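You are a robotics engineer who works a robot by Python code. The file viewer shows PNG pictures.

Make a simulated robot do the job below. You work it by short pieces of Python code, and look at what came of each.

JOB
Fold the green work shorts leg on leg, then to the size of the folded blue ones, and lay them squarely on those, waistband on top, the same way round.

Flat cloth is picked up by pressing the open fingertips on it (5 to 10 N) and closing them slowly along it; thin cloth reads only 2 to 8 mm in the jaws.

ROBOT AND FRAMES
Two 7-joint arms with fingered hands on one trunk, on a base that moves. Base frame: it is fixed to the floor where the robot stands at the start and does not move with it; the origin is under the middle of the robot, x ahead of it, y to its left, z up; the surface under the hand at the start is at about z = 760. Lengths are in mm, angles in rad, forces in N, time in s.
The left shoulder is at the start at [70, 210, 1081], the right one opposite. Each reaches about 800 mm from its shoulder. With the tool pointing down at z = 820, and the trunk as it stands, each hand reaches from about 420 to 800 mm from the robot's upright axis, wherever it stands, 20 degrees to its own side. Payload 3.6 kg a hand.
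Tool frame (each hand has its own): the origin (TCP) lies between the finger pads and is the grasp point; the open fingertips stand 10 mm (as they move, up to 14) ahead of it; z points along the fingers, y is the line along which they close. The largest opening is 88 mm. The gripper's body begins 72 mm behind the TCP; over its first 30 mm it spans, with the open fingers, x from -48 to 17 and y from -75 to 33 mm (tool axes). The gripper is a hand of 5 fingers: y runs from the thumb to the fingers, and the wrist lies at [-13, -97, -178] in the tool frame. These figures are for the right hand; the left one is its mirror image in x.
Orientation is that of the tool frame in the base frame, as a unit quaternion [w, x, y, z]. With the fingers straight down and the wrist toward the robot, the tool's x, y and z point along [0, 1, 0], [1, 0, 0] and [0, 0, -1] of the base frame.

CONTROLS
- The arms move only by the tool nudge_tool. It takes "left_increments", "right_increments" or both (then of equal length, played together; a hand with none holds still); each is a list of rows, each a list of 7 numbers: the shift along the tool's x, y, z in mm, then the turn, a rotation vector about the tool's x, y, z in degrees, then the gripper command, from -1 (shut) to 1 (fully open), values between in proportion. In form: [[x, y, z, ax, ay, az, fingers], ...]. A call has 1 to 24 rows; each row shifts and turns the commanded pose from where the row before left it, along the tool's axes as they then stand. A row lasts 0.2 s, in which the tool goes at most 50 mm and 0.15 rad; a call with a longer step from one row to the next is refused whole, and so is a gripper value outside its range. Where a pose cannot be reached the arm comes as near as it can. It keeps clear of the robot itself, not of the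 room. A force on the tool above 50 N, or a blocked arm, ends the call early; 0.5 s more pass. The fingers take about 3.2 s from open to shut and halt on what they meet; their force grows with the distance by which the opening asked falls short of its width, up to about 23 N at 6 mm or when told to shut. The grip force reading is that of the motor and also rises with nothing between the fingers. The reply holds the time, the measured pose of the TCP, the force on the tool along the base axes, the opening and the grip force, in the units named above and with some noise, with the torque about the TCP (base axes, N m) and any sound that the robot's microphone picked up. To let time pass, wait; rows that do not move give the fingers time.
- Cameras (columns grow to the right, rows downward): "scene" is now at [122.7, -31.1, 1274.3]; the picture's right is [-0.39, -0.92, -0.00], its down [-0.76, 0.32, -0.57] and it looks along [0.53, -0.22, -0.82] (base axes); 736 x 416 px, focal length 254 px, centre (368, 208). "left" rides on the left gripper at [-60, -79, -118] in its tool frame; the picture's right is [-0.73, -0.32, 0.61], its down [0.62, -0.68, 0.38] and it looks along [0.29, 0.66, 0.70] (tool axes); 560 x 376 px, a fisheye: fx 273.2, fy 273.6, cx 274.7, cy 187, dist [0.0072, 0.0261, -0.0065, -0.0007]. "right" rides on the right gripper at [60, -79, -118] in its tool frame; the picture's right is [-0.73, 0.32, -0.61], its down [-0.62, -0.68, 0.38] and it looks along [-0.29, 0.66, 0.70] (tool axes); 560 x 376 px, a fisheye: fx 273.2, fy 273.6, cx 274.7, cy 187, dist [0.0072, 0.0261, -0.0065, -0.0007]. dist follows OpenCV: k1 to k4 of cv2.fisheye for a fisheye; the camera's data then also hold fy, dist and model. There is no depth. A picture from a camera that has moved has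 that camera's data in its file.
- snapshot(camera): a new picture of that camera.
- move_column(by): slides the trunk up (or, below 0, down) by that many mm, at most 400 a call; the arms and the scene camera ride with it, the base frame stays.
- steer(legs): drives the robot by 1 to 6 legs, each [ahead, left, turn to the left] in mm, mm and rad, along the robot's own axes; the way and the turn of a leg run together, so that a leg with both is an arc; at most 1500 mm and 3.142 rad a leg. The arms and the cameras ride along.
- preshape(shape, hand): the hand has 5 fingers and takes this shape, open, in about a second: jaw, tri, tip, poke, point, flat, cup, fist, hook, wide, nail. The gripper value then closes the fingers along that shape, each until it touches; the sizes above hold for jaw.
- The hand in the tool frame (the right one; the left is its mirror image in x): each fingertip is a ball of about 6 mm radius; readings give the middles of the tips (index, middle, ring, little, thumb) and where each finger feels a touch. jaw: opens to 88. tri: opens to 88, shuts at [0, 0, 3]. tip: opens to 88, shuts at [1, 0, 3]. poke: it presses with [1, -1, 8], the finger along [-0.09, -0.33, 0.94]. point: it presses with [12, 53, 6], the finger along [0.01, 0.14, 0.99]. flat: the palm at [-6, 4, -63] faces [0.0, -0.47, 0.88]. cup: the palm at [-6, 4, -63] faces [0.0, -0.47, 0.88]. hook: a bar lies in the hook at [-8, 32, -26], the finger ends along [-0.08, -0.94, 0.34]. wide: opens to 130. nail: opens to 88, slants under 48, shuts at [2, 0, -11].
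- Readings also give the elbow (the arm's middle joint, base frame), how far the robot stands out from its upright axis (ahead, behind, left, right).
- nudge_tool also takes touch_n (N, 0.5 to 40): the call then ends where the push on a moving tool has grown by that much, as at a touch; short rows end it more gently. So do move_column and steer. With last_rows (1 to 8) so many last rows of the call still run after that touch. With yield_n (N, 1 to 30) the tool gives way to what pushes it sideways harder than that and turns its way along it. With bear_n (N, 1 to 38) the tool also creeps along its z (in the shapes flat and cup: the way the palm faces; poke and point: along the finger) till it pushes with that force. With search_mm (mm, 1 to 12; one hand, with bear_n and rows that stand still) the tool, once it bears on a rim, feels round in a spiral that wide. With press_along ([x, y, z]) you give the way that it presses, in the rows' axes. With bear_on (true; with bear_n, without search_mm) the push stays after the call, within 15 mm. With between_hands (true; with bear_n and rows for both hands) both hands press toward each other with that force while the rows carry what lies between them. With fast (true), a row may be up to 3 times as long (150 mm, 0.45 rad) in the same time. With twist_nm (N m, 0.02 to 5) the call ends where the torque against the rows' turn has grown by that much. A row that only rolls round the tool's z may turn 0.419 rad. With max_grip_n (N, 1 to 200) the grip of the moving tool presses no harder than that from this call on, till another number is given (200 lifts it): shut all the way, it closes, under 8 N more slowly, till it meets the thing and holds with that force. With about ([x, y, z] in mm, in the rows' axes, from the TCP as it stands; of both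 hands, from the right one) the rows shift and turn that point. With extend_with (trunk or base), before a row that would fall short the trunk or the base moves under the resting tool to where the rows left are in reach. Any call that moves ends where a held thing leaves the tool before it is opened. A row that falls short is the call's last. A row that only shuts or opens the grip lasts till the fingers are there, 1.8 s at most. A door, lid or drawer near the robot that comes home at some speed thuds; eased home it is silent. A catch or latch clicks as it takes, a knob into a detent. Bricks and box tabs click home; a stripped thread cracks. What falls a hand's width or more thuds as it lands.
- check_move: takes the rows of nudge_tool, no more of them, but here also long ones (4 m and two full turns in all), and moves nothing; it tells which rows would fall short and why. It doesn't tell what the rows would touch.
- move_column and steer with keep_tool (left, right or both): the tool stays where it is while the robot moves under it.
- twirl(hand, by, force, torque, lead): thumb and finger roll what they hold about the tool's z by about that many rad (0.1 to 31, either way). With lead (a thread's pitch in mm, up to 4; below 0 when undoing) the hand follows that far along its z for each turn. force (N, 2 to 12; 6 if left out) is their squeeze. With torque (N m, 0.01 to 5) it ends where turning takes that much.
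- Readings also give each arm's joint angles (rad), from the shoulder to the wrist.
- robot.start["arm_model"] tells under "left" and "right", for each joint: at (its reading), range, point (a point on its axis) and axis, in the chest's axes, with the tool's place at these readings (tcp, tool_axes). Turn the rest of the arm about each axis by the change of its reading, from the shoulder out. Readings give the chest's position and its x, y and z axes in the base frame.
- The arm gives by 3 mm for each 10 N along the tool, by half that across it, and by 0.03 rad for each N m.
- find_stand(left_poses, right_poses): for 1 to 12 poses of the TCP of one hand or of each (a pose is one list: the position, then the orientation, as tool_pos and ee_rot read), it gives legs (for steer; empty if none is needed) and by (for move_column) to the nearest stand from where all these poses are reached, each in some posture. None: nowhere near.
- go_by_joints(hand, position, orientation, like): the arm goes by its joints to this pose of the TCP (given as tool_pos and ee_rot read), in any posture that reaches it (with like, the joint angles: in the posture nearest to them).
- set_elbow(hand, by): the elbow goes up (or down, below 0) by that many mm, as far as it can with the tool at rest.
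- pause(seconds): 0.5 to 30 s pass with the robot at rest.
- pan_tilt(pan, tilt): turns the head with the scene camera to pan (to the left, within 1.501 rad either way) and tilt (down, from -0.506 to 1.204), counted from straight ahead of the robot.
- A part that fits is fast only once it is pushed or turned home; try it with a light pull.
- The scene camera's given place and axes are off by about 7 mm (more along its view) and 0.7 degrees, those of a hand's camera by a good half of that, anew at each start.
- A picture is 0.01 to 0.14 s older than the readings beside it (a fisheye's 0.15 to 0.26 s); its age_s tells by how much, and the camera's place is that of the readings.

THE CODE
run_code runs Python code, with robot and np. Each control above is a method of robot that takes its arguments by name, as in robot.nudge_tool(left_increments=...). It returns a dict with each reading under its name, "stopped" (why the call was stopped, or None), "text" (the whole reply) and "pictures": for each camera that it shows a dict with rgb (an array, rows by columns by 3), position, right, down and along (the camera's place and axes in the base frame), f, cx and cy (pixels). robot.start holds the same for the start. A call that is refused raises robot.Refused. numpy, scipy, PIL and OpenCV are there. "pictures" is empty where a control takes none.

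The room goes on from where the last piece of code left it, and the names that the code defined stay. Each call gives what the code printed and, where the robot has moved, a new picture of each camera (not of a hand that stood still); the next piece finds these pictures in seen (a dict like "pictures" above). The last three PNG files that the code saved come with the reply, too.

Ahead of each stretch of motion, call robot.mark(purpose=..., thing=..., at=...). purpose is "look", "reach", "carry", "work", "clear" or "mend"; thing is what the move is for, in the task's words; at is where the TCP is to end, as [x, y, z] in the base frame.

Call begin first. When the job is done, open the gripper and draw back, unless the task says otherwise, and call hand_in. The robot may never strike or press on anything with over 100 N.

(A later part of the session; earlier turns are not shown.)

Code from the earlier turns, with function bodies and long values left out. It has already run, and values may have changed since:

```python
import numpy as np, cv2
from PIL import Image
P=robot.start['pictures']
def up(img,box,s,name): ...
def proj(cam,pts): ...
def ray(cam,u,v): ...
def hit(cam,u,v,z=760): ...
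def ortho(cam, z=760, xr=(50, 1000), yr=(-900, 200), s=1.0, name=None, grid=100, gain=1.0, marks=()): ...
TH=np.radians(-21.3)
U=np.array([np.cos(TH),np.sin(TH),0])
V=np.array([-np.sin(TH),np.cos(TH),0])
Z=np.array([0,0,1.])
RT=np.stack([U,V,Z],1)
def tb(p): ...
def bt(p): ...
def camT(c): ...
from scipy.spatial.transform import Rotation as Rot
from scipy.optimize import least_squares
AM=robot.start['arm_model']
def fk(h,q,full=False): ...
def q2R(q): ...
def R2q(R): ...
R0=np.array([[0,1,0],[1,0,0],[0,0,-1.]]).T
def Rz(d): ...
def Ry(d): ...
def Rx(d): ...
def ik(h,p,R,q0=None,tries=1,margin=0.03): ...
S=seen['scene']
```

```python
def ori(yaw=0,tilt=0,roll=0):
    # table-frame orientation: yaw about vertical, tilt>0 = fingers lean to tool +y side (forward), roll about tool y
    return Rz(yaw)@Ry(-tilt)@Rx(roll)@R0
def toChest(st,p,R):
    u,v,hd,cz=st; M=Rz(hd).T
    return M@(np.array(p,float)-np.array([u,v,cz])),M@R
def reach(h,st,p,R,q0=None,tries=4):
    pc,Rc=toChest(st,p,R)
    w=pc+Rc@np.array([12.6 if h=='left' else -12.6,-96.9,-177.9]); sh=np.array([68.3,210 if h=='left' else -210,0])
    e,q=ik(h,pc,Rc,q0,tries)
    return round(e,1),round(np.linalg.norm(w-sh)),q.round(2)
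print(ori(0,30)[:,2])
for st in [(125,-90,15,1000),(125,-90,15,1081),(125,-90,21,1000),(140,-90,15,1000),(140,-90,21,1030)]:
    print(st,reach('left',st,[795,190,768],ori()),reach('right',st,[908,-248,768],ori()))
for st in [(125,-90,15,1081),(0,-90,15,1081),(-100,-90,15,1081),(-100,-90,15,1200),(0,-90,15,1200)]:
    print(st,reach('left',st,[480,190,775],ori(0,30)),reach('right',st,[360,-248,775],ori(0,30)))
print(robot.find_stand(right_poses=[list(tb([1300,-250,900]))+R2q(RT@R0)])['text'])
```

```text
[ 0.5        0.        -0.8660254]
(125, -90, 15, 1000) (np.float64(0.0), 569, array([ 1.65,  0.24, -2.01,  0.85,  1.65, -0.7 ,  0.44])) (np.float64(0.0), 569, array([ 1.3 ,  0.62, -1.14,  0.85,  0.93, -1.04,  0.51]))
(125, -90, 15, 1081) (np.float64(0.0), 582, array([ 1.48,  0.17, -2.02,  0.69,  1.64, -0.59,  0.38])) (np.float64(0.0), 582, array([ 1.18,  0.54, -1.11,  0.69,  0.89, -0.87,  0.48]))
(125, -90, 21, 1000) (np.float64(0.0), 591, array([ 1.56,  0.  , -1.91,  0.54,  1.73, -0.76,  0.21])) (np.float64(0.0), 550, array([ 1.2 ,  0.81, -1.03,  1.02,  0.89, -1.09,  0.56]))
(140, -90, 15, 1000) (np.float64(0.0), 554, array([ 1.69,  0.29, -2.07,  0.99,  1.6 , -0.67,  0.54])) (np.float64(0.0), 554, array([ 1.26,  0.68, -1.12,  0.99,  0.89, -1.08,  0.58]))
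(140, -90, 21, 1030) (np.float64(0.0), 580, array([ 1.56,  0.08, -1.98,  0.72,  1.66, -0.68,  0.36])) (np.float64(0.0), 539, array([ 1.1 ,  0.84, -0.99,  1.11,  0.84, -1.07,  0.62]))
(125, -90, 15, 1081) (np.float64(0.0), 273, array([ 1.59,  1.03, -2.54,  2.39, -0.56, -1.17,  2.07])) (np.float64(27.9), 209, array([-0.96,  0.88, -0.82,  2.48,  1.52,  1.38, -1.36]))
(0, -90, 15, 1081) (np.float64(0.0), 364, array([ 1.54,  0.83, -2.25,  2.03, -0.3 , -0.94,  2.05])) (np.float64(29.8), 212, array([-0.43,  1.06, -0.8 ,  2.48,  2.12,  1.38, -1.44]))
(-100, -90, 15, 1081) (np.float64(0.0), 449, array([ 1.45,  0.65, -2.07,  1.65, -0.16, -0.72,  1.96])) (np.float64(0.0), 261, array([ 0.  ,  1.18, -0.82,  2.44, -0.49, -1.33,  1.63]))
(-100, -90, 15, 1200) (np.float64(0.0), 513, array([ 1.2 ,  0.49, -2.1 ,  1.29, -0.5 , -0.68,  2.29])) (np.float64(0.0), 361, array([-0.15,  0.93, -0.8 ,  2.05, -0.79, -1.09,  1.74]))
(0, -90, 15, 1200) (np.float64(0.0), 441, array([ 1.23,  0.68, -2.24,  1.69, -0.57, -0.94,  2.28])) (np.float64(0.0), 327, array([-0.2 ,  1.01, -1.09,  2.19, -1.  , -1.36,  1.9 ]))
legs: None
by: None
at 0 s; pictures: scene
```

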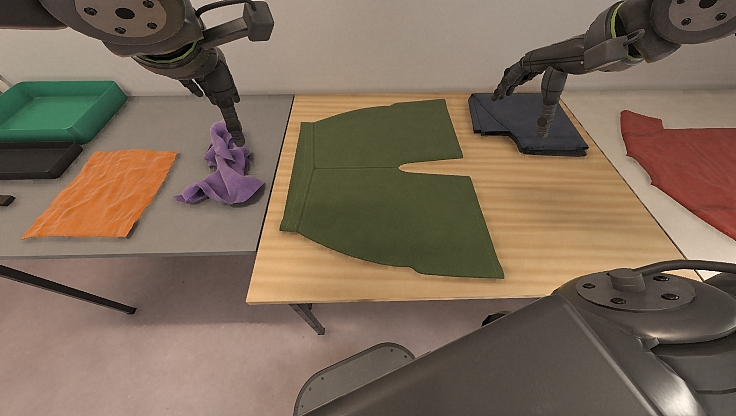

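```python
last=robot.start
def keep(r):
    global last
    if 'left_tool_pos' in r: last=r
    return r
def pose(h,r=None):
    r=r or last
    return bt(r[h+'_tool_pos']),RT.T@q2R(r[h+'_ee_rot'])
def stand(r=None):
    r=r or last
    x,y,a=r['robot x, y, heading']; p=bt([x,y,0]); return (p[0],p[1],np.degrees(a-TH),r['chest position'][2])
def ang(R):
    # yaw, tilt, roll of ori()
    a=Rot.from_matrix(R@R0.T).as_euler('ZYX',degrees=True); return np.array([a[0],-a[1],a[2]])
def show(r=None):
    r=r or last
    print('t',r['t'],'stopped',r['stopped'],'stand',np.round(stand(r),1))
    for h in ('left','right'):
        p,R=pose(h,r)
        print(' ',h,p.round(1),'ypr',ang(R).round(1),'F',bt(r[h+'_ft_force']).round(1),'w',r[h+'_grip_width'],'gf',r[h+'_grip_force'],'q',np.round(r[h+'_joint angles'],2),'elb',bt(r[h+'_elbow']).round())
def leg_to(u,v,hd,st=None):
    s=st or stand(); d=(Rz(s[2]).T@np.array([u-s[0],v-s[1],0]))[:2]; th=np.radians(hd-s[2])
    if abs(th)>1e-4:
        Vm=np.array([[np.sin(th),-(1-np.cos(th))],[1-np.cos(th),np.sin(th)]])/th; d=np.linalg.solve(Vm,d)
    return [float(d[0]),float(d[1]),float(th)]
def G(w): return float(np.clip(w/44-1,-1,1))
def rows_from(p,R,wps):
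    out=[]
    for (p2,R2,g) in wps:
        p2=np.array(p2,float)
        out.append([float(x) for x in np.r_[R.T@(p2-p),np.degrees(Rot.from_matrix(R.T@R2).as_rotvec()),g]]); p,R=p2,R2
    return out
def ease(n):
    s=np.arange(1,n+1)/n; return 0.45*s+0.55*(3*s**2-2*s**3)
def slerp(Ra,Rb,s): return Ra@Rot.from_rotvec(s*Rot.from_matrix(Ra.T@Rb).as_rotvec()).as_matrix()
def bez(pts,s):
    pts=[np.array(p,float) for p in pts]
    while len(pts)>1: pts=[a+(b-a)*s for a,b in zip(pts[:-1],pts[1:])]
    return pts[0]
def path(h,ctrl,R2,g,n,start=None):
    p,R=start or pose(h)
    return [(bez([p]+list(ctrl),s),slerp(R,R2,s),g) for s in ease(n)]
def mk(L=None,Rr=None):
    kw={}
    if L is not None: kw['left_increments']=rows_from(*pose('left'),L)
    if Rr is not None: kw['right_increments']=rows_from(*pose('right'),Rr)
    return kw
def go(L=None,Rr=None,**k):
    r=keep(robot.nudge_tool(**mk(L,Rr),**k)); show(r); return r
def chk(L=None,Rr=None):
    r=robot.check_move(**mk(L,Rr)); print(r['text']); return r
def mark(purpose,thing,p): robot.mark(purpose=purpose,thing=thing,at=[float(x) for x in tb(p)])
mark('reach','green work shorts, far leg',[912,-245,770])
r=keep(robot.steer(legs=[leg_to(120,-90,15)])); show(); print(r['text'])
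L=path('left',[[790,188,990],[797,188,850]],ori(),G(50),14); Rr=path('right',[[880,-245,990],[908,-245,850]],ori(),G(50),14)
chk(L,Rr)
```

```text
t 2.1 stopped None stand [ 120.9  -94.8   14.5 1080.9]
  left [ 572.1   49.9 1062.1] ypr [14.7 -0.1  0.1] F [-0.5  0.5 -0.2] w 87.8 gf 0.0 q [ 2.44  0.39 -2.    1.94  1.65 -1.18  1.49] elb [ 303.  268. 1298.]
  right [ 563.  -365.4 1040.1] ypr [14.7 -0.1  0.1] F [ 0.2 -0.3 -0.3] w 87.8 gf 0.0 q [ 0.63  2.3  -0.47  2.31  1.94 -0.79  0.41] elb [ 212. -532. 1253.]
t: 2.1
left_tool_pos: [551.2, -161.3, 1062.1]
left_ee_rot: [-0.001, 0.747, 0.665, 0.0]
left_ft_force: [-0.3, 0.6, -0.2]
left_ft_torque: [-0.06, -0.04, -0.03]
left_grip_width: 87.8
left_grip_force: 0.0
left_shape: jaw
left_fingertips: [[-4.9, 49.1, 2.1], [8.1, 49.7, 2.7], [22.6, 50.8, -0.2], [35.9, 47.9, -15.1], [0.2, -50.2, 1.3]]
left_joint angles: [2.442, 0.393, -2.004, 1.944, 1.649, -1.178, 1.491]
left_elbow: [380.0, 140.0, 1298.0]
right_tool_pos: [391.8, -545.0, 1040.1]
right_ee_rot: [-0.001, 0.747, 0.665, 0.0]
right_ft_force: [0.1, -0.4, -0.3]
right_ft_torque: [0.06, -0.01, 0.04]
right_grip_width: 87.8
right_grip_force: 0.0
right_shape: jaw
right_fingertips: [[4.5, 49.6, 2.0], [-9.1, 50.1, 3.2], [-23.6, 50.2, 0.2], [-35.7, 48.0, -16.2], [-0.3, -50.0, 1.5]]
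right_joint angles: [0.63, 2.295, -0.466, 2.311, 1.937, -0.787, 0.414]
right_elbow: [4.0, -573.0, 1253.0]
trunk travel left (down, up): [-617.0, 323.0]
robot x, y, heading: [78.2, -132.2, -0.118]
stands out: [540.0, 270.0, 370.0, 520.0]
chest position: [80.0, -131.0, 1080.9]
chest axes: [[0.9932, -0.1161, -0.0013], [0.1161, 0.9932, 0.0005], [0.0012, -0.0006, 1.0]]
head pan, tilt: [-0.398, 0.962]
right hand would fall short: row 11, 12, 13, 14 (row 11: joint 1, 2 at its end (1 is at the shoulder); short by 11.0 mm and 0.017 rad; another posture of the arm reaches the last pose; with extend_with the robot looks for a place from which the rows are in reach)
left fingertips at the last pose, as now bent (base frame): [[854.0, -136.0, 848.0], [860.0, -124.0, 847.0], [865.0, -110.0, 850.0], [868.0, -98.0, 866.0], [764.0, -96.0, 849.0]]
right fingertips at the last pose, as now bent (base frame): [[804.0, -571.0, 849.0], [800.0, -584.0, 848.0], [795.0, -597.0, 851.0], [788.0, -609.0, 867.0], [710.0, -540.0, 849.0]]
at 2 s; pictures: scene, right, left
```

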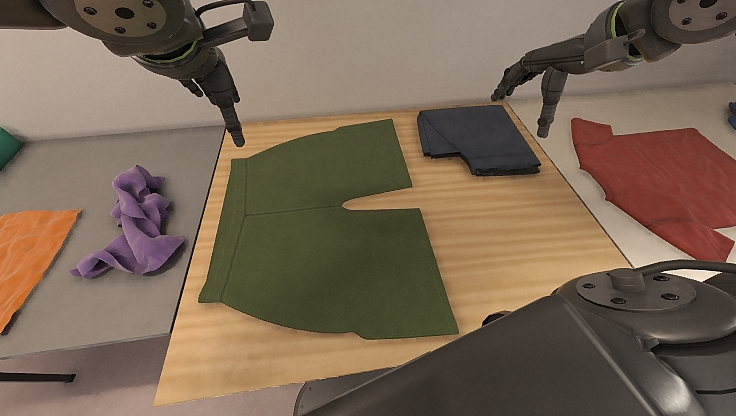

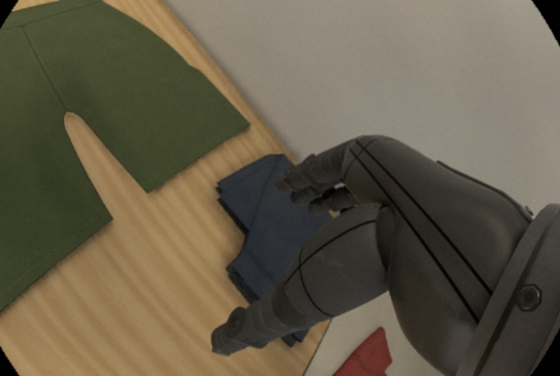

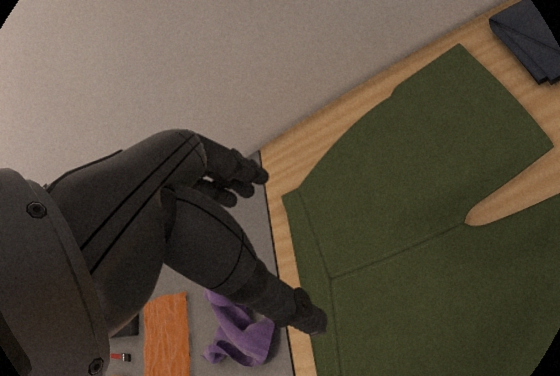

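```python
P1={k:dict(v) for k,v in seen.items()}
S1=P1['scene']
up(np.clip(S1['rgb']*1.8,0,255).astype(np.uint8),(405,90,555,190),8,'a.png')
ortho(camT(S1),xr=(200,1100),yr=(-800,350),s=1.2,name='b.png');
ortho(camT(P1['right']),z=785,xr=(580,1050),yr=(-780,-200),s=2.2,name='c.png',gain=1.8,grid=50);
```

```text
at 2 s; pictures: a.png, b.png, c.png
```

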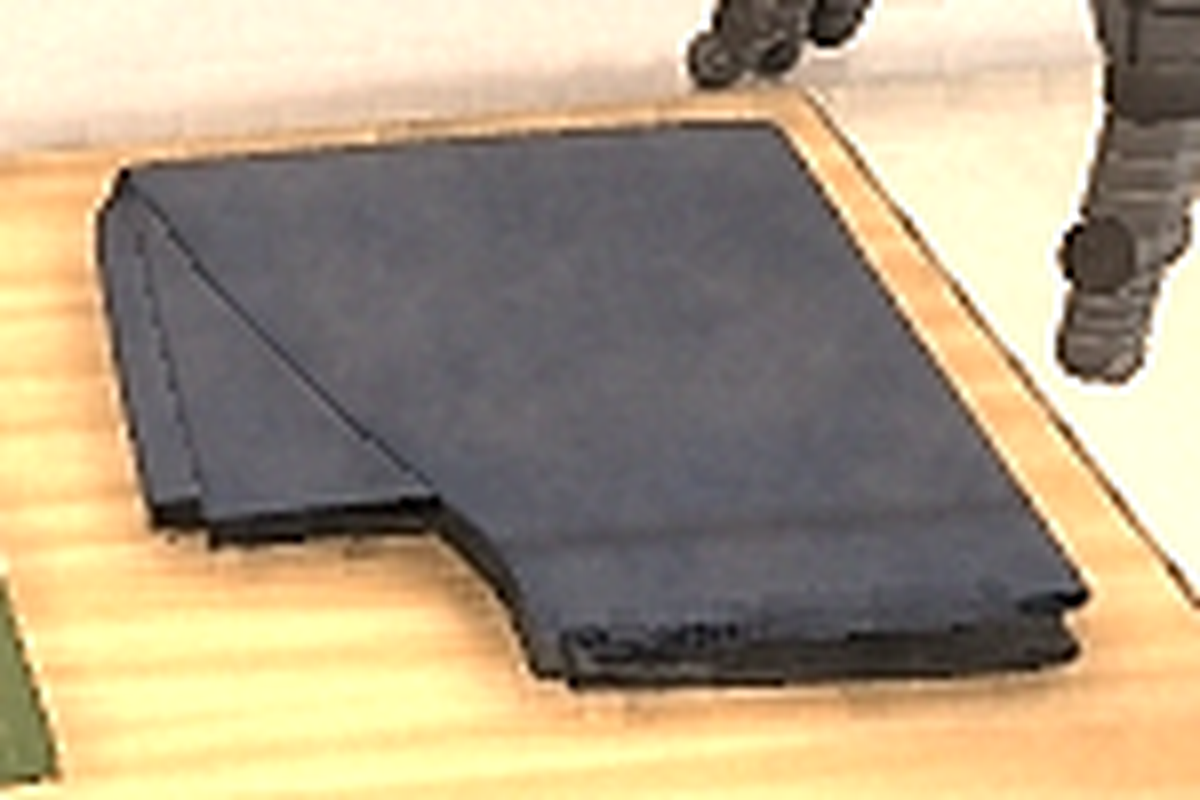

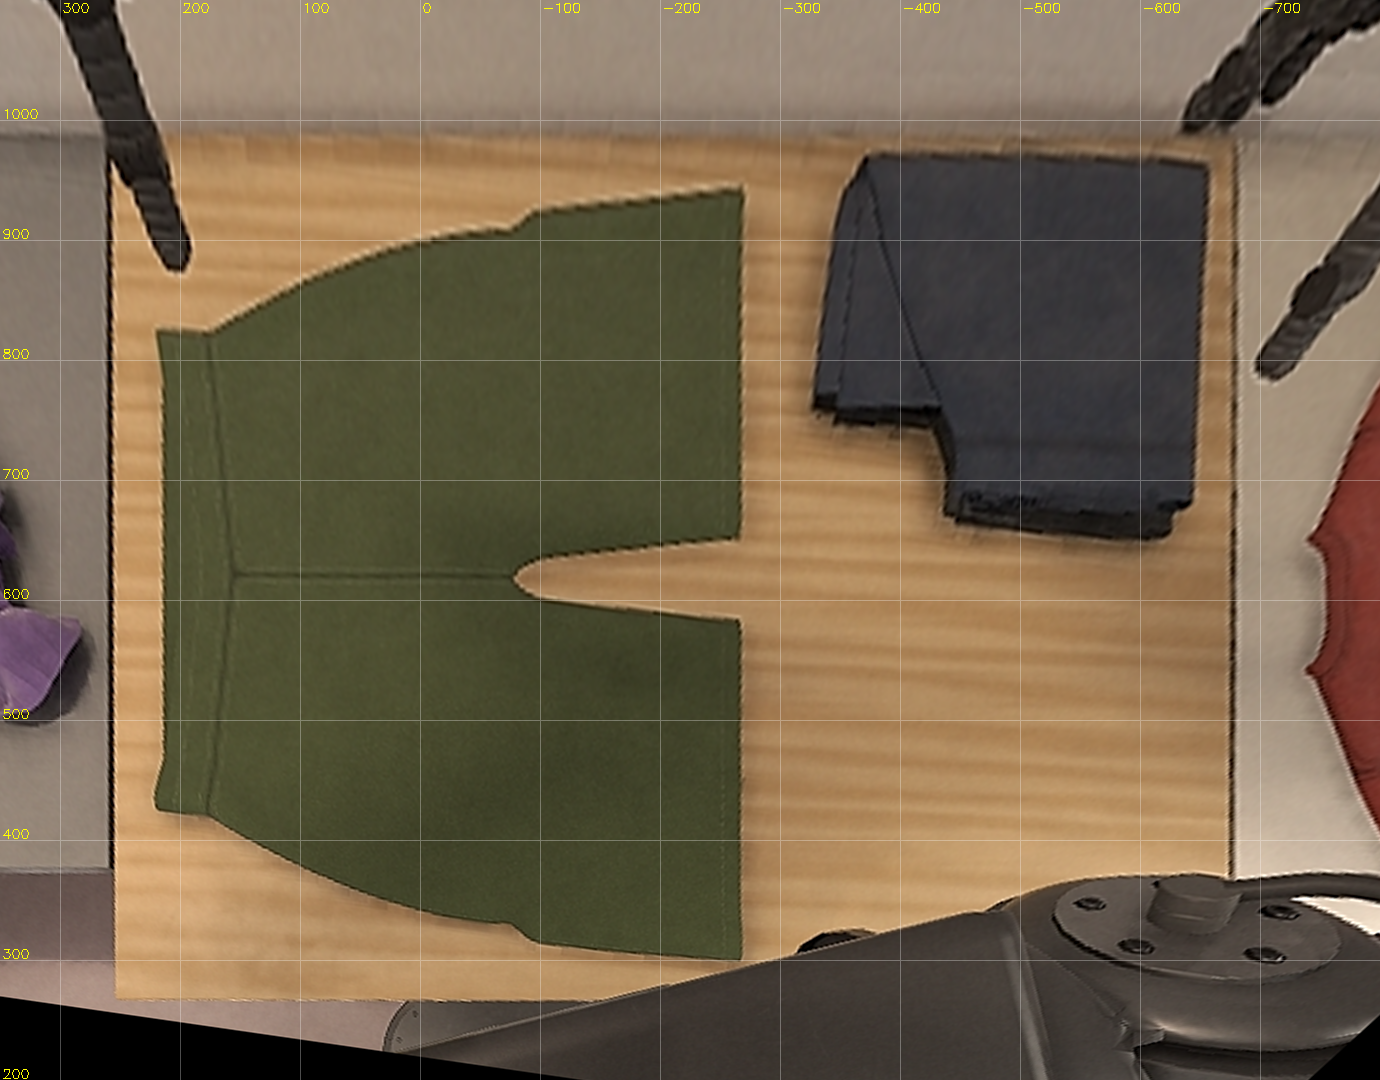

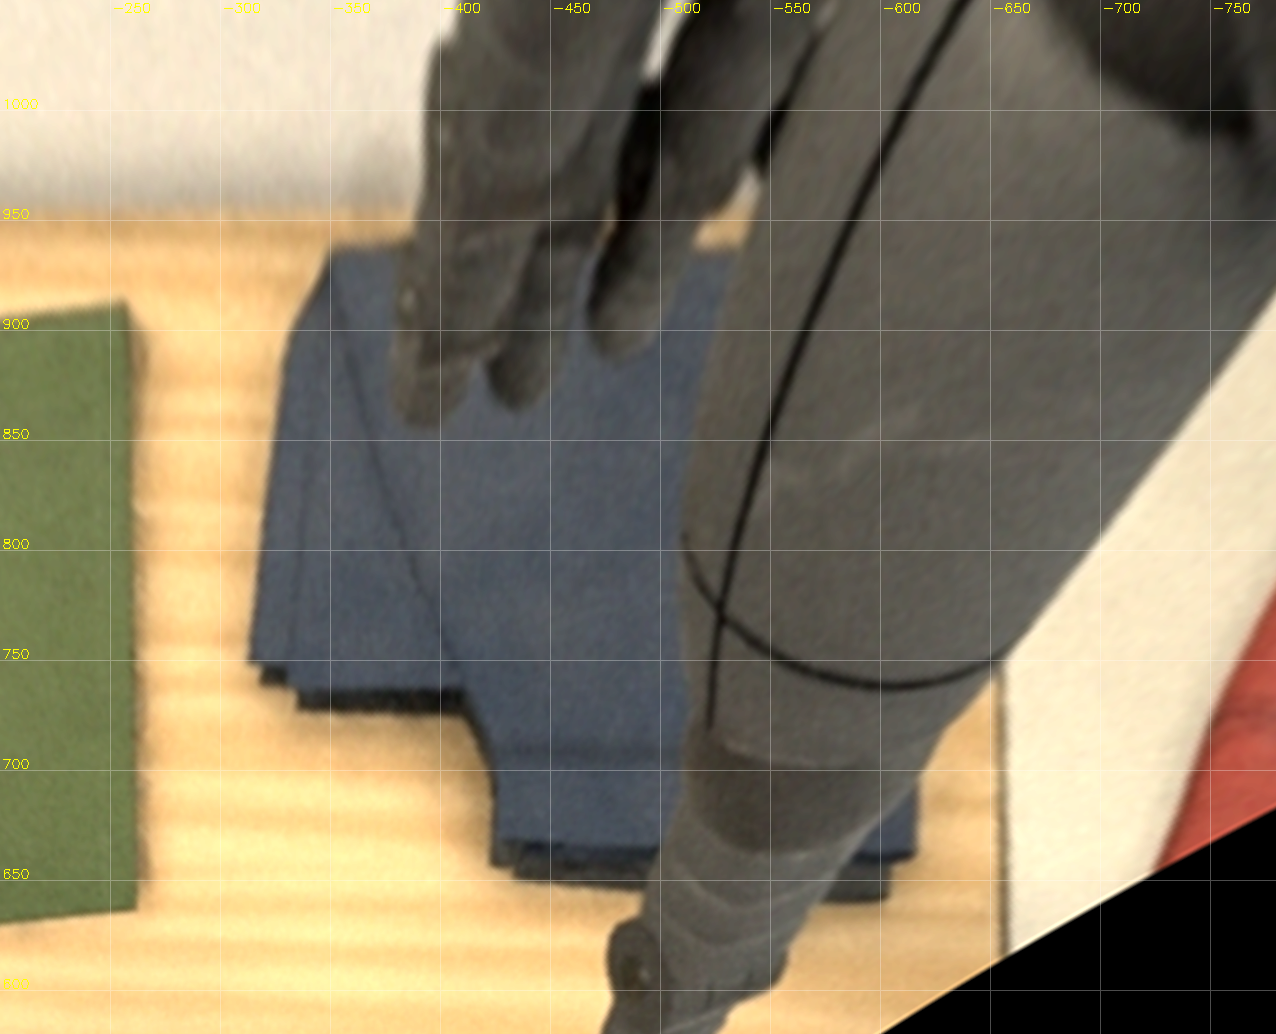

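```python
def tri(obs):
    A=np.zeros((3,3));b=np.zeros(3)
    for c,(u,v) in obs:
        d=ray(c,u,v);M=np.eye(3)-np.outer(d,d);A+=M;b+=M@c['position']
    p=np.linalg.solve(A,b)
    return bt(p).round(1),[np.round(proj(c,p)-np.array(uv),1) for c,uv in obs]
def viaT(c,p): return proj(c,tb(p))
S0=P['scene'];Rc=P1['right']
print('blue far-left',tri([(S0,viaT(S0,[942,-366,780])),(S1,(420.3,111)),(Rc,viaT(Rc,[937,-350,785]))]))
print('blue near-right',tri([(S0,viaT(S0,[663,-624,780])),(S1,(540.4,164)),(Rc,viaT(Rc,[661,-616,785]))]))
print('hem far out',tri([(S0,viaT(S0,[944,-273,760])),(S1,viaT(S1,[944,-270,760])),(Rc,viaT(Rc,[912,-257,785]))]))
print('hem far in',tri([(S0,viaT(S0,[652,-270,760])),(S1,viaT(S1,[653,-267,760])),(Rc,viaT(Rc,[637,-262,785]))]))
for ctrl in ([[600,-300,860],[908,-245,850]],[[560,-250,900],[700,-245,850],[908,-245,850]],[[650,-200,900],[908,-245,850]]):
    chk(None,path('right',ctrl,ori(),G(50),16))
st=stand()
q0=np.array(last['right_joint angles'])
for tgt in ([908,-245,850],[800,-260,900]):
    e,d,q1=reach('right',st,tgt,ori(),q0=[1.18,0.7,-1.11,0.9,0.89,-0.87,0.48]);print(e,d,q1)
    for s in np.linspace(0,1,9):
        p,R=fk('right',q0+(q1-q0)*s); print((Rz(st[2])@p+np.array([st[0],st[1],st[3]])).round(),ang(Rz(st[2])@R).round())
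up(P1['left']['rgb'],(250,160,400,376),4,'a.png')
up(S1['rgb'],(180,140,300,320),5,'b.png')
```

```text
blue far-left (array([ 911.1, -349.8,  801.5]), [array([-0.2, -0.8]), array([ 0. , -0.3]), array([-1. ,  1.4])])
blue near-right (array([ 662.1, -619.7,  781.5]), [array([-1. , -0.2]), array([0.5, 0. ]), array([0.1, 0.6])])
hem far out (array([ 905.3, -258.9,  787.7]), [array([ 0.1, -0.9]), array([-0.4,  0.3]), array([-0.5,  1.1])])
hem far in (array([ 640. , -261.5,  774.9]), [array([-0.4, -0.8]), array([-0. ,  0.4]), array([-0.2,  1.2])])
every row is in reach
right fingertips at the last pose, as now bent (base frame): [[804.0, -571.0, 849.0], [800.0, -584.0, 848.0], [794.0, -597.0, 851.0], [788.0, -609.0, 867.0], [710.0, -540.0, 850.0]]
every row is in reach
right fingertips at the last pose, as now bent (base frame): [[804.0, -571.0, 848.0], [800.0, -584.0, 847.0], [794.0, -597.0, 850.0], [788.0, -609.0, 866.0], [710.0, -540.0, 849.0]]
every row is in reach
right fingertips at the last pose, as now bent (base frame): [[804.0, -571.0, 849.0], [800.0, -584.0, 848.0], [795.0, -597.0, 851.0], [788.0, -609.0, 867.0], [710.0, -540.0, 850.0]]
0.0 574 [ 1.3   0.56 -1.12  0.79  0.91 -1.04  0.49]
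[ 560. -367. 1042.] [15.  0.  0.]
[ 619. -400. 1047.] [10.  7.  5.]
[ 675. -426. 1032.] [ 6. 10. 10.]
[ 729. -438. 1001.] [ 1. 10. 14.]
[ 780. -430.  959.] [-1.  9. 16.]
[ 825. -401.  916.] [-3.  6. 15.]
[ 862. -356.  879.] [-2.  3. 12.]
[ 889. -300.  854.] [-1.  1.  7.]
[ 907. -242.  846.] [ 0. -0. -0.]
0.0 463 [ 1.22  0.95 -1.09  1.57  0.9  -1.31  0.82]
[ 560. -367. 1042.] [15.  0.  0.]
[ 590. -386. 1032.] [12.  2.  3.]
[ 621. -397. 1014.] [9. 3. 6.]
[ 654. -399.  990.] [6. 3. 8.]
[ 687. -391.  964.] [4. 2. 9.]
[ 719. -371.  939.] [3. 0. 8.]
[ 749. -341.  917.] [ 2. -1.  7.]
[ 777. -303.  903.] [ 1. -1.  4.]
[ 800. -260.  897.] [ 0. -0. -0.]
at 2 s; pictures: scene, a.png, b.png
```

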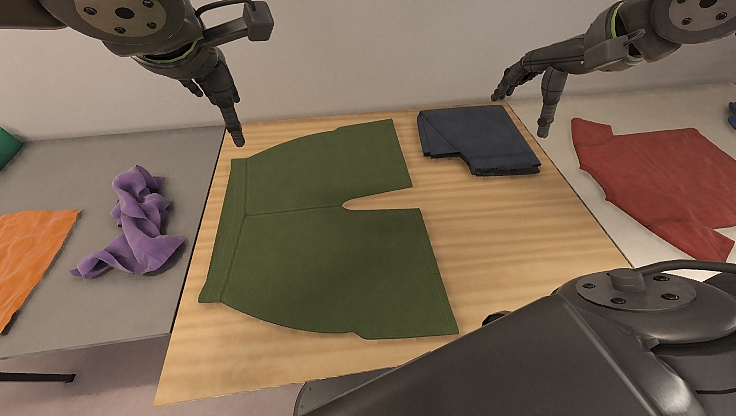

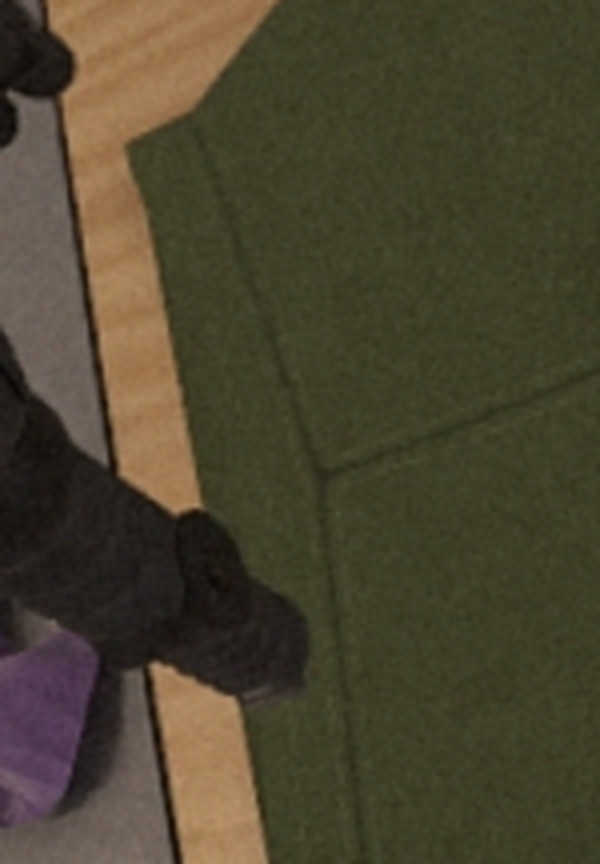

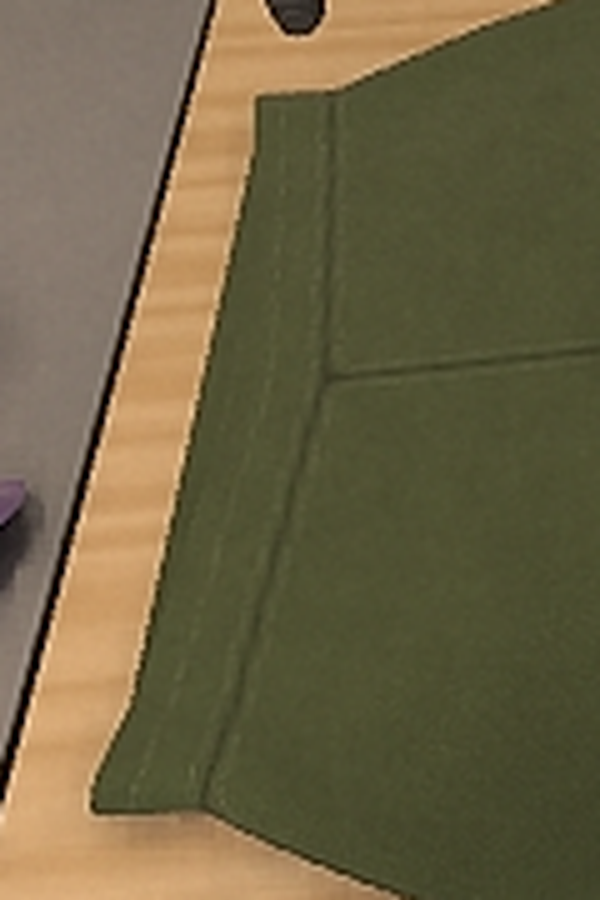

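```python
L=path('left',[[740,170,930],[790,188,840]],ori(),G(50),16); Rr=path('right',[[620,-270,880],[895,-245,840]],ori(),G(50),16)
r=chk(L+[([797,188,770],ori(),0),([730,188,900],ori(0,10),-1),([660,188,930],ori(0,15),-1)],Rr+[([908,-245,770],ori(),0),([800,-245,960],ori(0,10),-1),([700,-245,1020],ori(0,15),-1)])
if 'short' not in r['text']:
    go(L,Rr)
```

```text
every row is in reach
left fingertips at the last pose, as now bent (base frame): [[725.0, -86.0, 941.0], [731.0, -73.0, 941.0], [736.0, -60.0, 943.0], [735.0, -46.0, 958.0], [638.0, -47.0, 917.0]]
right fingertips at the last pose, as now bent (base frame): [[609.0, -495.0, 1031.0], [605.0, -508.0, 1031.0], [599.0, -521.0, 1034.0], [589.0, -531.0, 1048.0], [518.0, -465.0, 1007.0]]
t 7.5 stopped None stand [ 120.9  -94.9   14.5 1080.7]
  left [789.6 188.9 840.6] ypr [ 0.3  0.1 -0.1] F [-0.3  0.2 -0.1] w 49.0 gf 0.0 q [ 1.66  0.28 -2.04  0.93  1.61 -0.68  0.51] elb [ 412.  263. 1095.]
  right [ 894.3 -244.7  841.3] ypr [-0.  -0.1  0.1] F [ 0.1 -0.5 -0.1] w 49.0 gf 0.1 q [ 1.21  0.63 -1.    0.97  0.81 -1.11  0.55] elb [ 525. -371. 1002.]
at 8 s; pictures: scene, right, left
```

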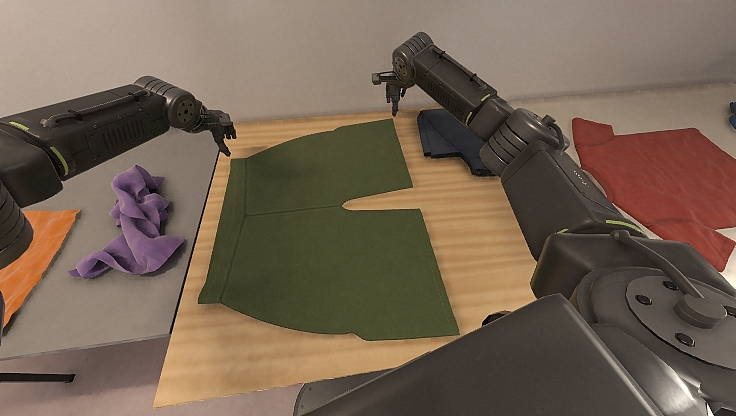

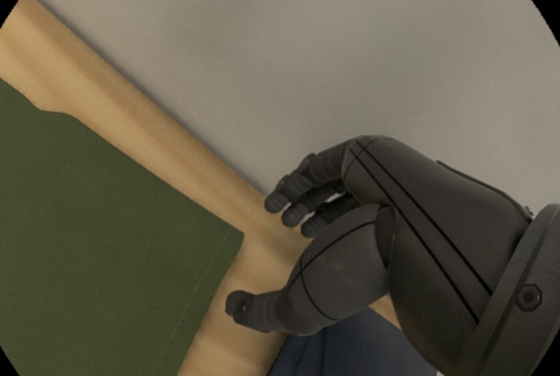

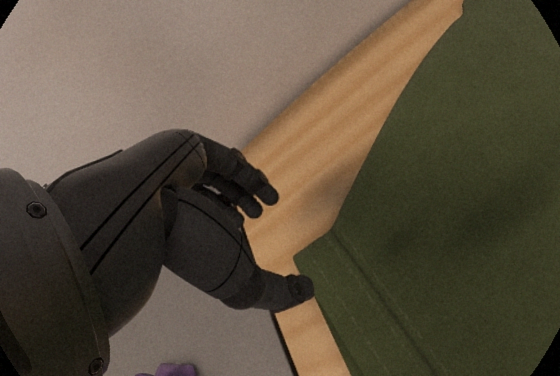

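```python
P2={k:dict(v) for k,v in seen.items()}
print(last['left_fingertips'],last['right_fingertips'])
ortho(camT(P2['right']),z=765,xr=(780,1030),yr=(-380,-60),s=3,name='a.png',grid=20,gain=1.3);
ortho(camT(P2['left']),z=770,xr=(680,930),yr=(-20,300),s=3,name='b.png',grid=20,gain=1.5);
print('hem far out',tri([(S0,viaT(S0,[944,-273,760])),(S1,viaT(S1,[944,-270,760])),(Rc,viaT(Rc,[912,-257,785])),(P2['right'],(244,233.5))]))
print('waist far',tri([(S1,(231.2,159.3)),(P1['left'],(281.5,196.5)),(P2['left'],(293,257))]))
print('band/side far',tri([(S1,(247,158)),(P1['left'],(297.5,187.5)),(P2['left'],(331,229.5))]))
for h in ('left','right'):
    p=np.array(last[h+'_tool_pos']);R=q2R(last[h+'_ee_rot'])
    print(h,[proj(P2[h],p+R@np.array(f)).round() for f in last[h+'_fingertips']])
```

```text
[[-4.9, 31.2, 3.1], [9.3, 31.4, 3.6], [23.2, 31.8, -0.2], [35.6, 33.2, -9.8], [-0.3, -31.6, 1.9]] [[5.0, 31.2, 3.0], [-9.4, 31.0, 3.1], [-22.9, 29.9, -0.6], [-36.4, 33.4, -10.5], [0.6, -30.7, 2.1]]
hem far out (array([ 922.8, -259.7,  775.8]), [array([-1.5, -0.7]), array([-1.5,  0.1]), array([1.2, 1.6]), array([3.2, 7.3])])
waist far (array([808.9, 215.7, 773. ]), [array([-1.7, -0. ]), array([ 1. , -1.4]), array([2.3, 0.8])])
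band/side far (array([813.3, 177.1, 767.7]), [array([-2.2,  0.2]), array([ 1.5, -1.3]), array([ 2.2, -1. ])])
left [array([270., 195.]), array([255., 209.]), array([236., 219.]), array([213., 224.]), array([301., 287.])]
right [array([277., 196.]), array([293., 210.]), array([311., 222.]), array([336., 225.]), array([246., 286.])]
at 8 s; pictures: a.png, b.png
```

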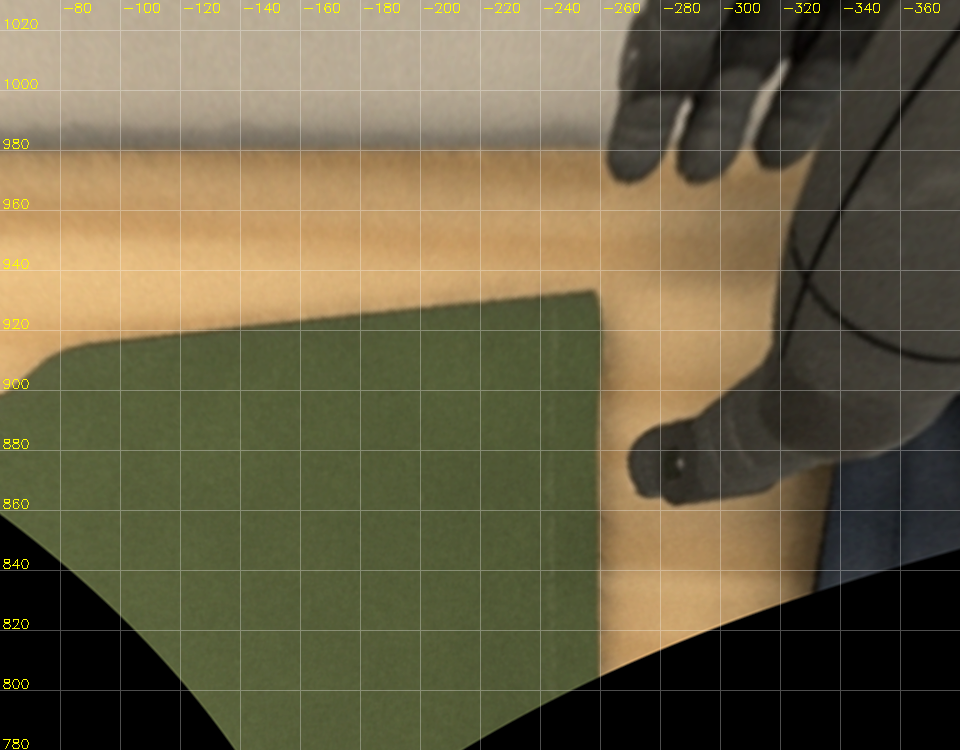

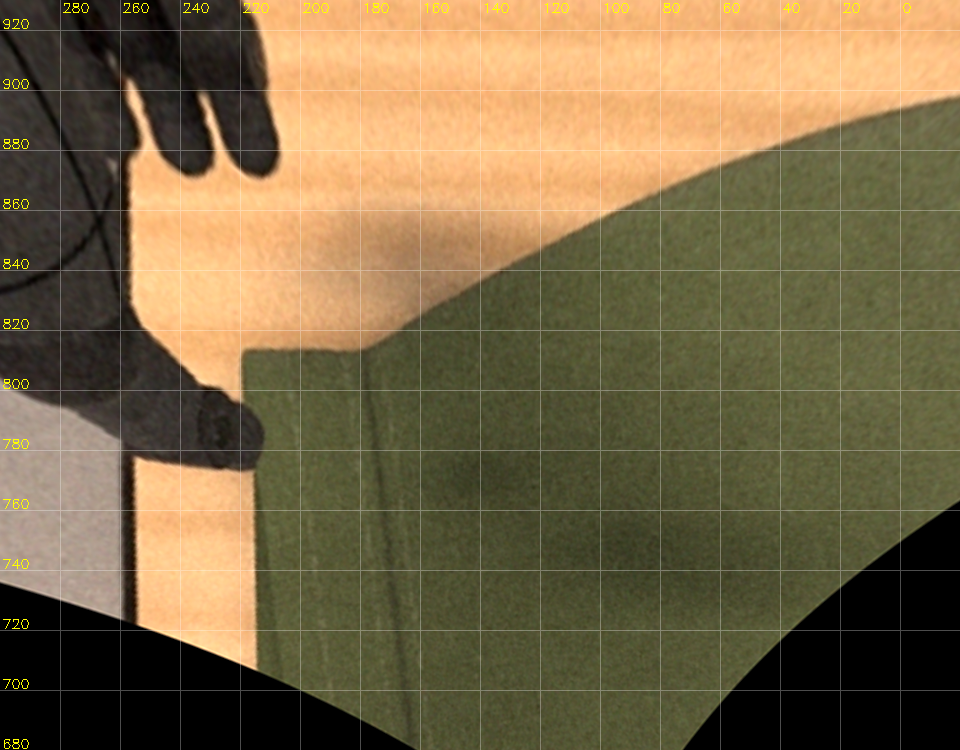

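```python
views={'S0':P['scene'],'S1':S1,'S2':P2['scene'],'R0':P['right'],'R1':P1['right'],'R2':P2['right'],'L0':P['left'],'L1':P1['left'],'L2':P2['left']}
feat={'hFO':[935,-263,765],'hFI':[647,-264,765],'hNI':[579,-264,765],'hNO':[300,-265,765],'seam':[615,157,766],'crotch':[613,-76,765],'band':[815,177,768],'tFL':[982,258,760],'tNL':[265,253,760]}
def crop_grid(items,name,half=14,s=6,cols=8):
    tiles=[]
    for lab,img,(u,v) in items:
        M=np.array([[s,0,half*s-u*s],[0,s,half*s-v*s]],float)
        t=cv2.warpAffine(img,M,(2*half*s,2*half*s),flags=cv2.INTER_CUBIC); t=np.clip(t*1.5,0,255).astype(np.uint8).copy()
        cv2.drawMarker(t,(half*s,half*s),(255,0,0),cv2.MARKER_CROSS,14,1); cv2.putText(t,lab,(2,12),0,0.42,(0,255,255),1); tiles.append(t)
    while len(tiles)%cols: tiles.append(np.zeros_like(tiles[0]))
    Image.fromarray(np.vstack([np.hstack(tiles[i:i+cols]) for i in range(0,len(tiles),cols)])).save(name)
items=[];OBS={}
for f,p in feat.items():
    for k,c in views.items():
        if k=='S2': continue
        uv=viaT(c,p);H,W=c['rgb'].shape[:2]
        if 8<uv[0]<W-8 and 8<uv[1]<H-8:
            g=cv2.cvtColor(c['rgb'],cv2.COLOR_RGB2GRAY)
            if f not in('seam','crotch','band'):
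                pt=np.array([[uv]],np.float32); cv2.cornerSubPix(g,pt,(6,6),(-1,-1),(3,40,0.01)); uv=pt[0,0].astype(float)
            OBS[f,k]=uv; items.append((f+' '+k,c['rgb'],uv))
crop_grid(items,'a.png')
tips=[]
for k,h,r in (('R2','right',last),('L2','left',last),('R0','right',robot.start),('L0','left',robot.start)):
    p=np.array(r[h+'_tool_pos']);R=q2R(r[h+'_ee_rot'])
    for i in (0,1,4):
        uv=proj(views[k],p+R@np.array(r[h+'_fingertips'][i])); tips.append((k+' %d %s'%(i,uv.round()),views[k]['rgb'],uv))
crop_grid(tips,'b.png',half=35,s=3,cols=6)
```

```text
at 8 s; pictures: a.png, b.png
```

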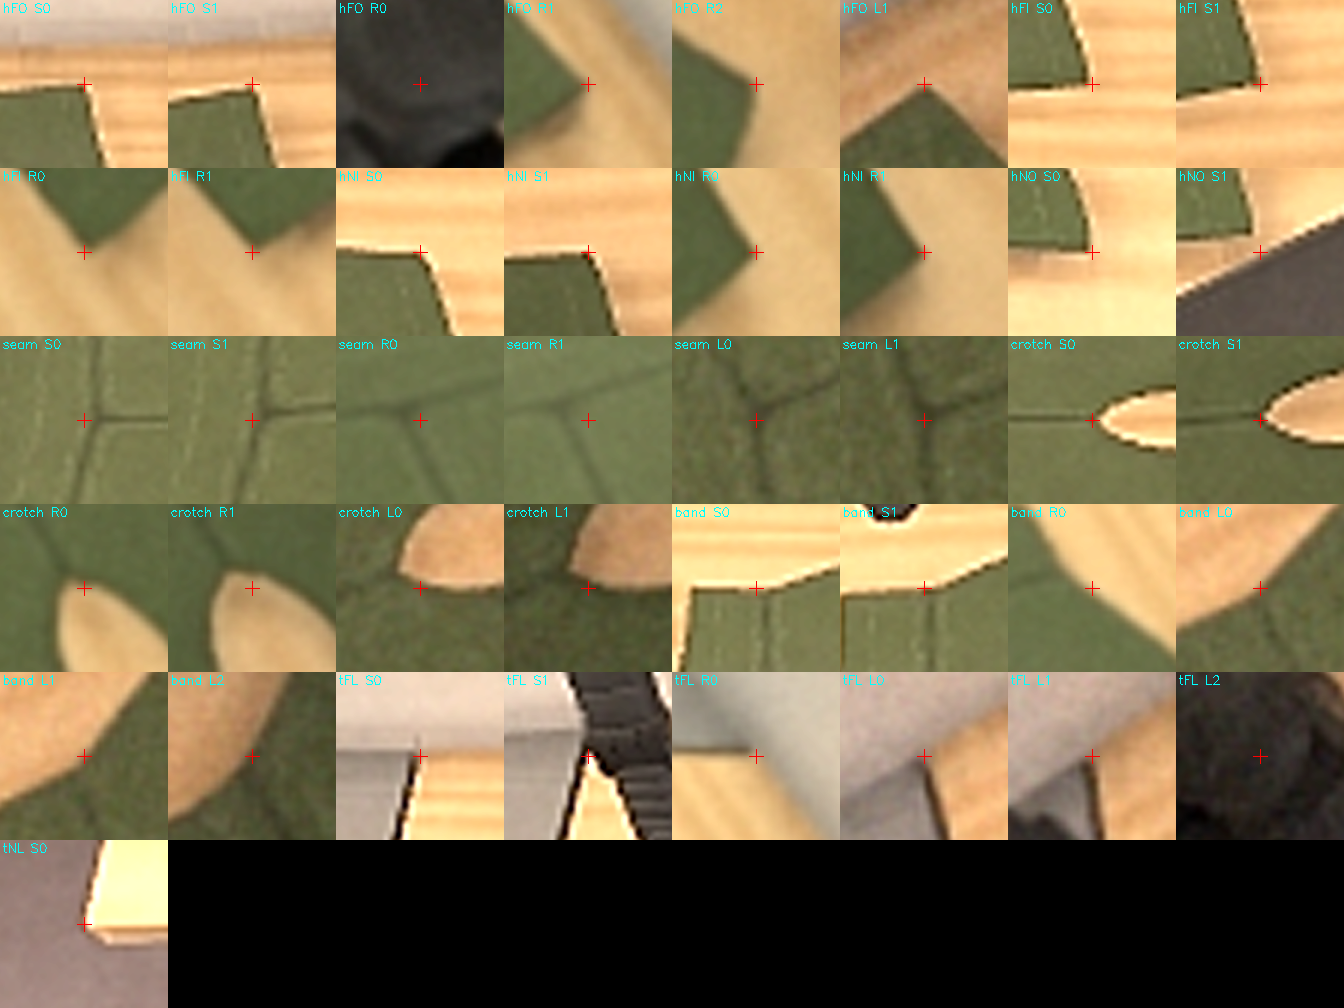

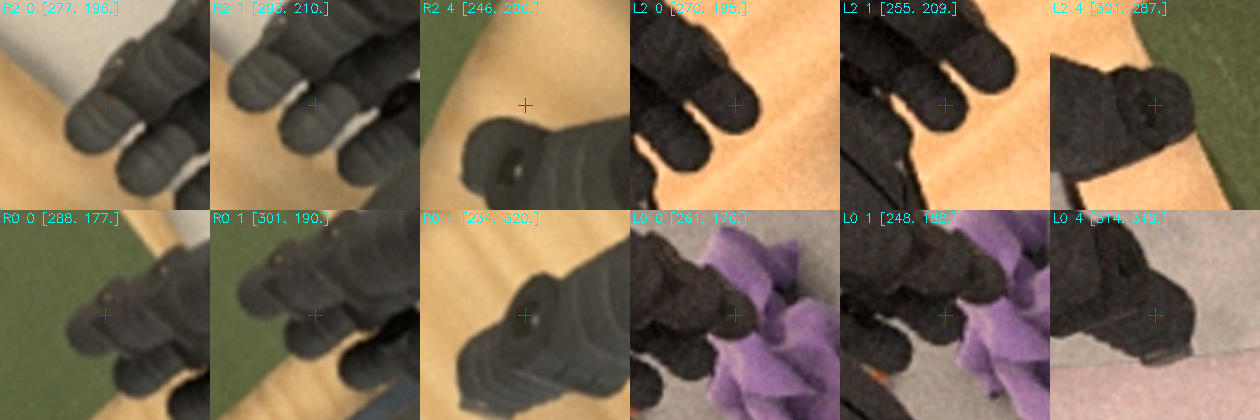

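```python
cor={('hFO','S0'):(3,1),('hFO','S1'):(3,3),('hFO','R1'):(0,5),('hFO','R2'):(1,3),('hFO','L1'):(0,2),('hFI','S0'):(-2,3),('hFI','S1'):(-3,0),('hFI','R0'):(5,0),('hFI','R1'):(5,-2),
('hNI','S0'):(4,1),('hNI','S1'):(3,1),('hNI','R0'):(1,0),('hNI','R1'):(1,0),('hNO','S0'):(-2,0),('hNO','S1'):(-7,-17),
('seam','S0'):(11,-1),('seam','S1'):(10,-6),('seam','R0'):(-20,-12),('seam','R1'):(-32,-16),('seam','L0'):(0,-6),('seam','L1'):(-2,-6),
('crotch','S0'):(8,0),('crotch','S1'):(2,-3),('crotch','R0'):(-16,-9),('crotch','R1'):(-22,-17),('crotch','L0'):(-21,-16),('crotch','L1'):(-18,-16),
('band','S0'):(12,2),('band','S1'):(8,2),('band','R0'):(-30,-20),('band','L0'):(-3,10),('band','L1'):(-8,12),('band','L2'):(-4,11),
('tFL','S0'):(-2,-6),('tFL','R0'):(4,-6),('tFL','L0'):(1,4),('tFL','L1'):(-1,4)}
OB={k:OBS[k]+np.array(v)/6 for k,v in cor.items()}
TIP=[]
for k,h,r,i,d in (('R2','right',last,0,(-4,7.3)),('R2','right',last,1,(-2.7,7.7)),('R2','right',last,4,(-8.3,16.7)),('L2','left',last,0,(-.3,.7)),('L2','left',last,1,(-1,.7)),('L2','left',last,4,(1.7,-.7)),
   ('R0','right',robot.start,0,(-5,6)),('R0','right',robot.start,4,(-11,19)),('L0','left',robot.start,0,(-.7,0)),('L0','left',robot.start,4,(2.3,2.3))):
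    p=np.array(r[h+'_tool_pos'])+q2R(r[h+'_ee_rot'])@np.array(r[h+'_fingertips'][i]); TIP.append((k,p,proj(views[k],p)+d))
def adj(c,x):
    A=np.stack([c['right'],c['down'],c['along']],1); d=dict(c)
    d['position']=c['position']+A@x[:3]; A2=A@Rot.from_rotvec(np.radians(x[3:6])).as_matrix()
    d['right'],d['down'],d['along']=A2.T; return d
def bundle(OB,TIP,views,feat,zprior):
    fn=sorted({f for f,k in OB}); 
    def res(x):
        X=dict(S=x[0:6],R=x[6:12],L=x[12:18]); pts={f:x[18+3*i:21+3*i] for i,f in enumerate(fn)}
        cams={k:adj(c,X[k[0]]) for k,c in views.items()}; r=[]
        for (f,k),uv in OB.items(): r+=list((proj(cams[k],tb(pts[f]))-uv)/0.7)
        for k,p,uv in TIP: r+=list((proj(cams[k],p)-uv)/1.5)
        r+=list(x[0:6]/[6,6,9,.6,.6,.6])+list(x[6:12]/[4,4,6,.5,.5,.5])+list(x[12:18]/[4,4,6,.5,.5,.5])
        for f,(z,s) in zprior.items(): r.append((pts[f][2]-z)/s)
        return np.array(r)
    x0=np.r_[np.zeros(18),np.concatenate([feat[f] for f in fn])]
    s=least_squares(res,x0,loss='soft_l1'); x=s.x
    print('rms',np.sqrt(np.mean(s.fun**2)))
    print('S',x[:6].round(2),'\nR',x[6:12].round(2),'\nL',x[12:18].round(2))
    for i,f in enumerate(fn): print(f,x[18+3*i:21+3*i].round(1))
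    return dict(scene=x[:6],right=x[6:12],left=x[12:18])
CAL=bundle(OB,TIP,views,feat,{'tFL':(760,4),'hNO':(765,5),'hNI':(765,5),'hFI':(765,5),'crotch':(765,5),'seam':(765,5)})
def C(k,src=None): return camT(adj((src or seen)[k],CAL[k]))
```

```text
rms 0.5251036490476462
S [-1.05 -5.83  3.6  -0.03 -0.3  -0.72] 
R [ 2.02 -4.05 12.38 -0.08  0.39 -0.17] 
L [-0.15  1.83  2.04  0.61  0.02  0.12]
band [813.2 177.8 771. ]
crotch [621.5 -73.4 763.6]
hFI [ 657.6 -261.1  762.8]
hFO [ 938.6 -258.7  770.7]
hNI [ 589.5 -262.   764.7]
hNO [ 307.7 -266.   764.4]
seam [619.8 156.9 766.1]
tFL [986.2 266.7 760.5]
at 8 s; pictures: none, as the robot has not moved
```

```python
L=path('left',[[788,192,810],[788,192,780]],ori(),G(50),6); Rr=path('right',[[910,-234,815],[910,-234,780]],ori(),G(50),6)
go(L,Rr)
still=lambda g,n:[[0,0,0,0,0,0,g]]*n
r=keep(robot.nudge_tool(left_increments=still(G(50),6),right_increments=still(G(50),6),bear_n=7)); show(); print(r['text'])
```

```text
t 9.3 stopped None stand [ 120.8  -94.9   14.5 1082.2]
  left [787.8 191.4 780. ] ypr [-0.2  0.  -0.2] F [-0.3  0.3  0. ] w 49.0 gf 0.1 q [ 1.54  0.25 -2.06  0.83  1.6  -0.58  0.48] elb [ 416.  254. 1060.]
  right [ 910.6 -234.2  779.6] ypr [-0.  -0.1  0.1] F [0.3 0.1 0.4] w 49.0 gf 0.1 q [ 1.17  0.48 -1.    0.69  0.79 -0.93  0.47] elb [ 531. -329.  987.]
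t 11.2 stopped None stand [ 120.9  -94.9   14.5 1082.4]
  left [787.4 191.7 771.7] ypr [-0.  -0.1 -0.1] F [ 1.1 -0.   7.2] w 49.8 gf 0.0 q [ 1.51  0.23 -2.04  0.79  1.6  -0.58  0.45] elb [ 417.  249. 1051.]
  right [ 910.2 -233.6  770.9] ypr [-0.  -0.3  0.2] F [ 2.  -0.3  8.4] w 49.8 gf 0.1 q [ 1.17  0.46 -1.    0.63  0.8  -0.9   0.44] elb [ 531. -320.  986.]
t: 11.2
left_tool_pos: [803.3, -107.4, 771.7]
left_ee_rot: [0.0, 0.826, 0.564, -0.001]
left_ft_force: [1.0, -0.4, 7.2]
left_mean force: [0.42, 0.27, 3.24]
left_ft_torque: [0.02, 0.18, 0.01]
left_grip_width: 49.8
left_grip_force: 0.0
left_shape: jaw
left_fingertips: [[-4.9, 31.2, 3.1], [9.3, 31.4, 3.6], [23.2, 31.8, -0.2], [35.6, 33.2, -9.8], [0.2, -31.1, 3.2]]
left_joint angles: [1.511, 0.23, -2.044, 0.794, 1.602, -0.576, 0.447]
left_elbow: [479.0, 80.0, 1051.0]
right_tool_pos: [763.2, -548.3, 770.9]
right_ee_rot: [-0.003, 0.826, 0.564, 0.0]
right_ft_force: [1.8, -1.0, 8.4]
right_mean force: [0.65, -0.46, 3.68]
right_ft_torque: [0.13, 0.29, 0.06]
right_grip_width: 49.8
right_grip_force: 0.1
right_shape: jaw
right_fingertips: [[5.0, 31.2, 3.0], [-9.4, 31.0, 3.1], [-22.9, 29.9, -0.6], [-36.4, 33.4, -10.5], [-1.6, -30.8, 3.3]]
right_joint angles: [1.171, 0.457, -0.995, 0.628, 0.798, -0.901, 0.44]
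right_elbow: [378.0, -491.0, 986.0]
left joints allow a turn about the tool's z of: [0.0, -0.873]
right joints allow a turn about the tool's z of: [0.524, -0.349]
trunk travel left (down, up): [-617.0, 323.0]
robot x, y, heading: [78.2, -132.3, -0.118]
stands out: [780.0, 270.0, 330.0, 400.0]
chest position: [81.0, -130.9, 1082.4]
chest axes: [[0.9932, -0.1161, -0.002], [0.1161, 0.9932, 0.0003], [0.002, -0.0005, 1.0]]
head pan, tilt: [-0.398, 0.962]
at 11 s; pictures: scene, right, left
```

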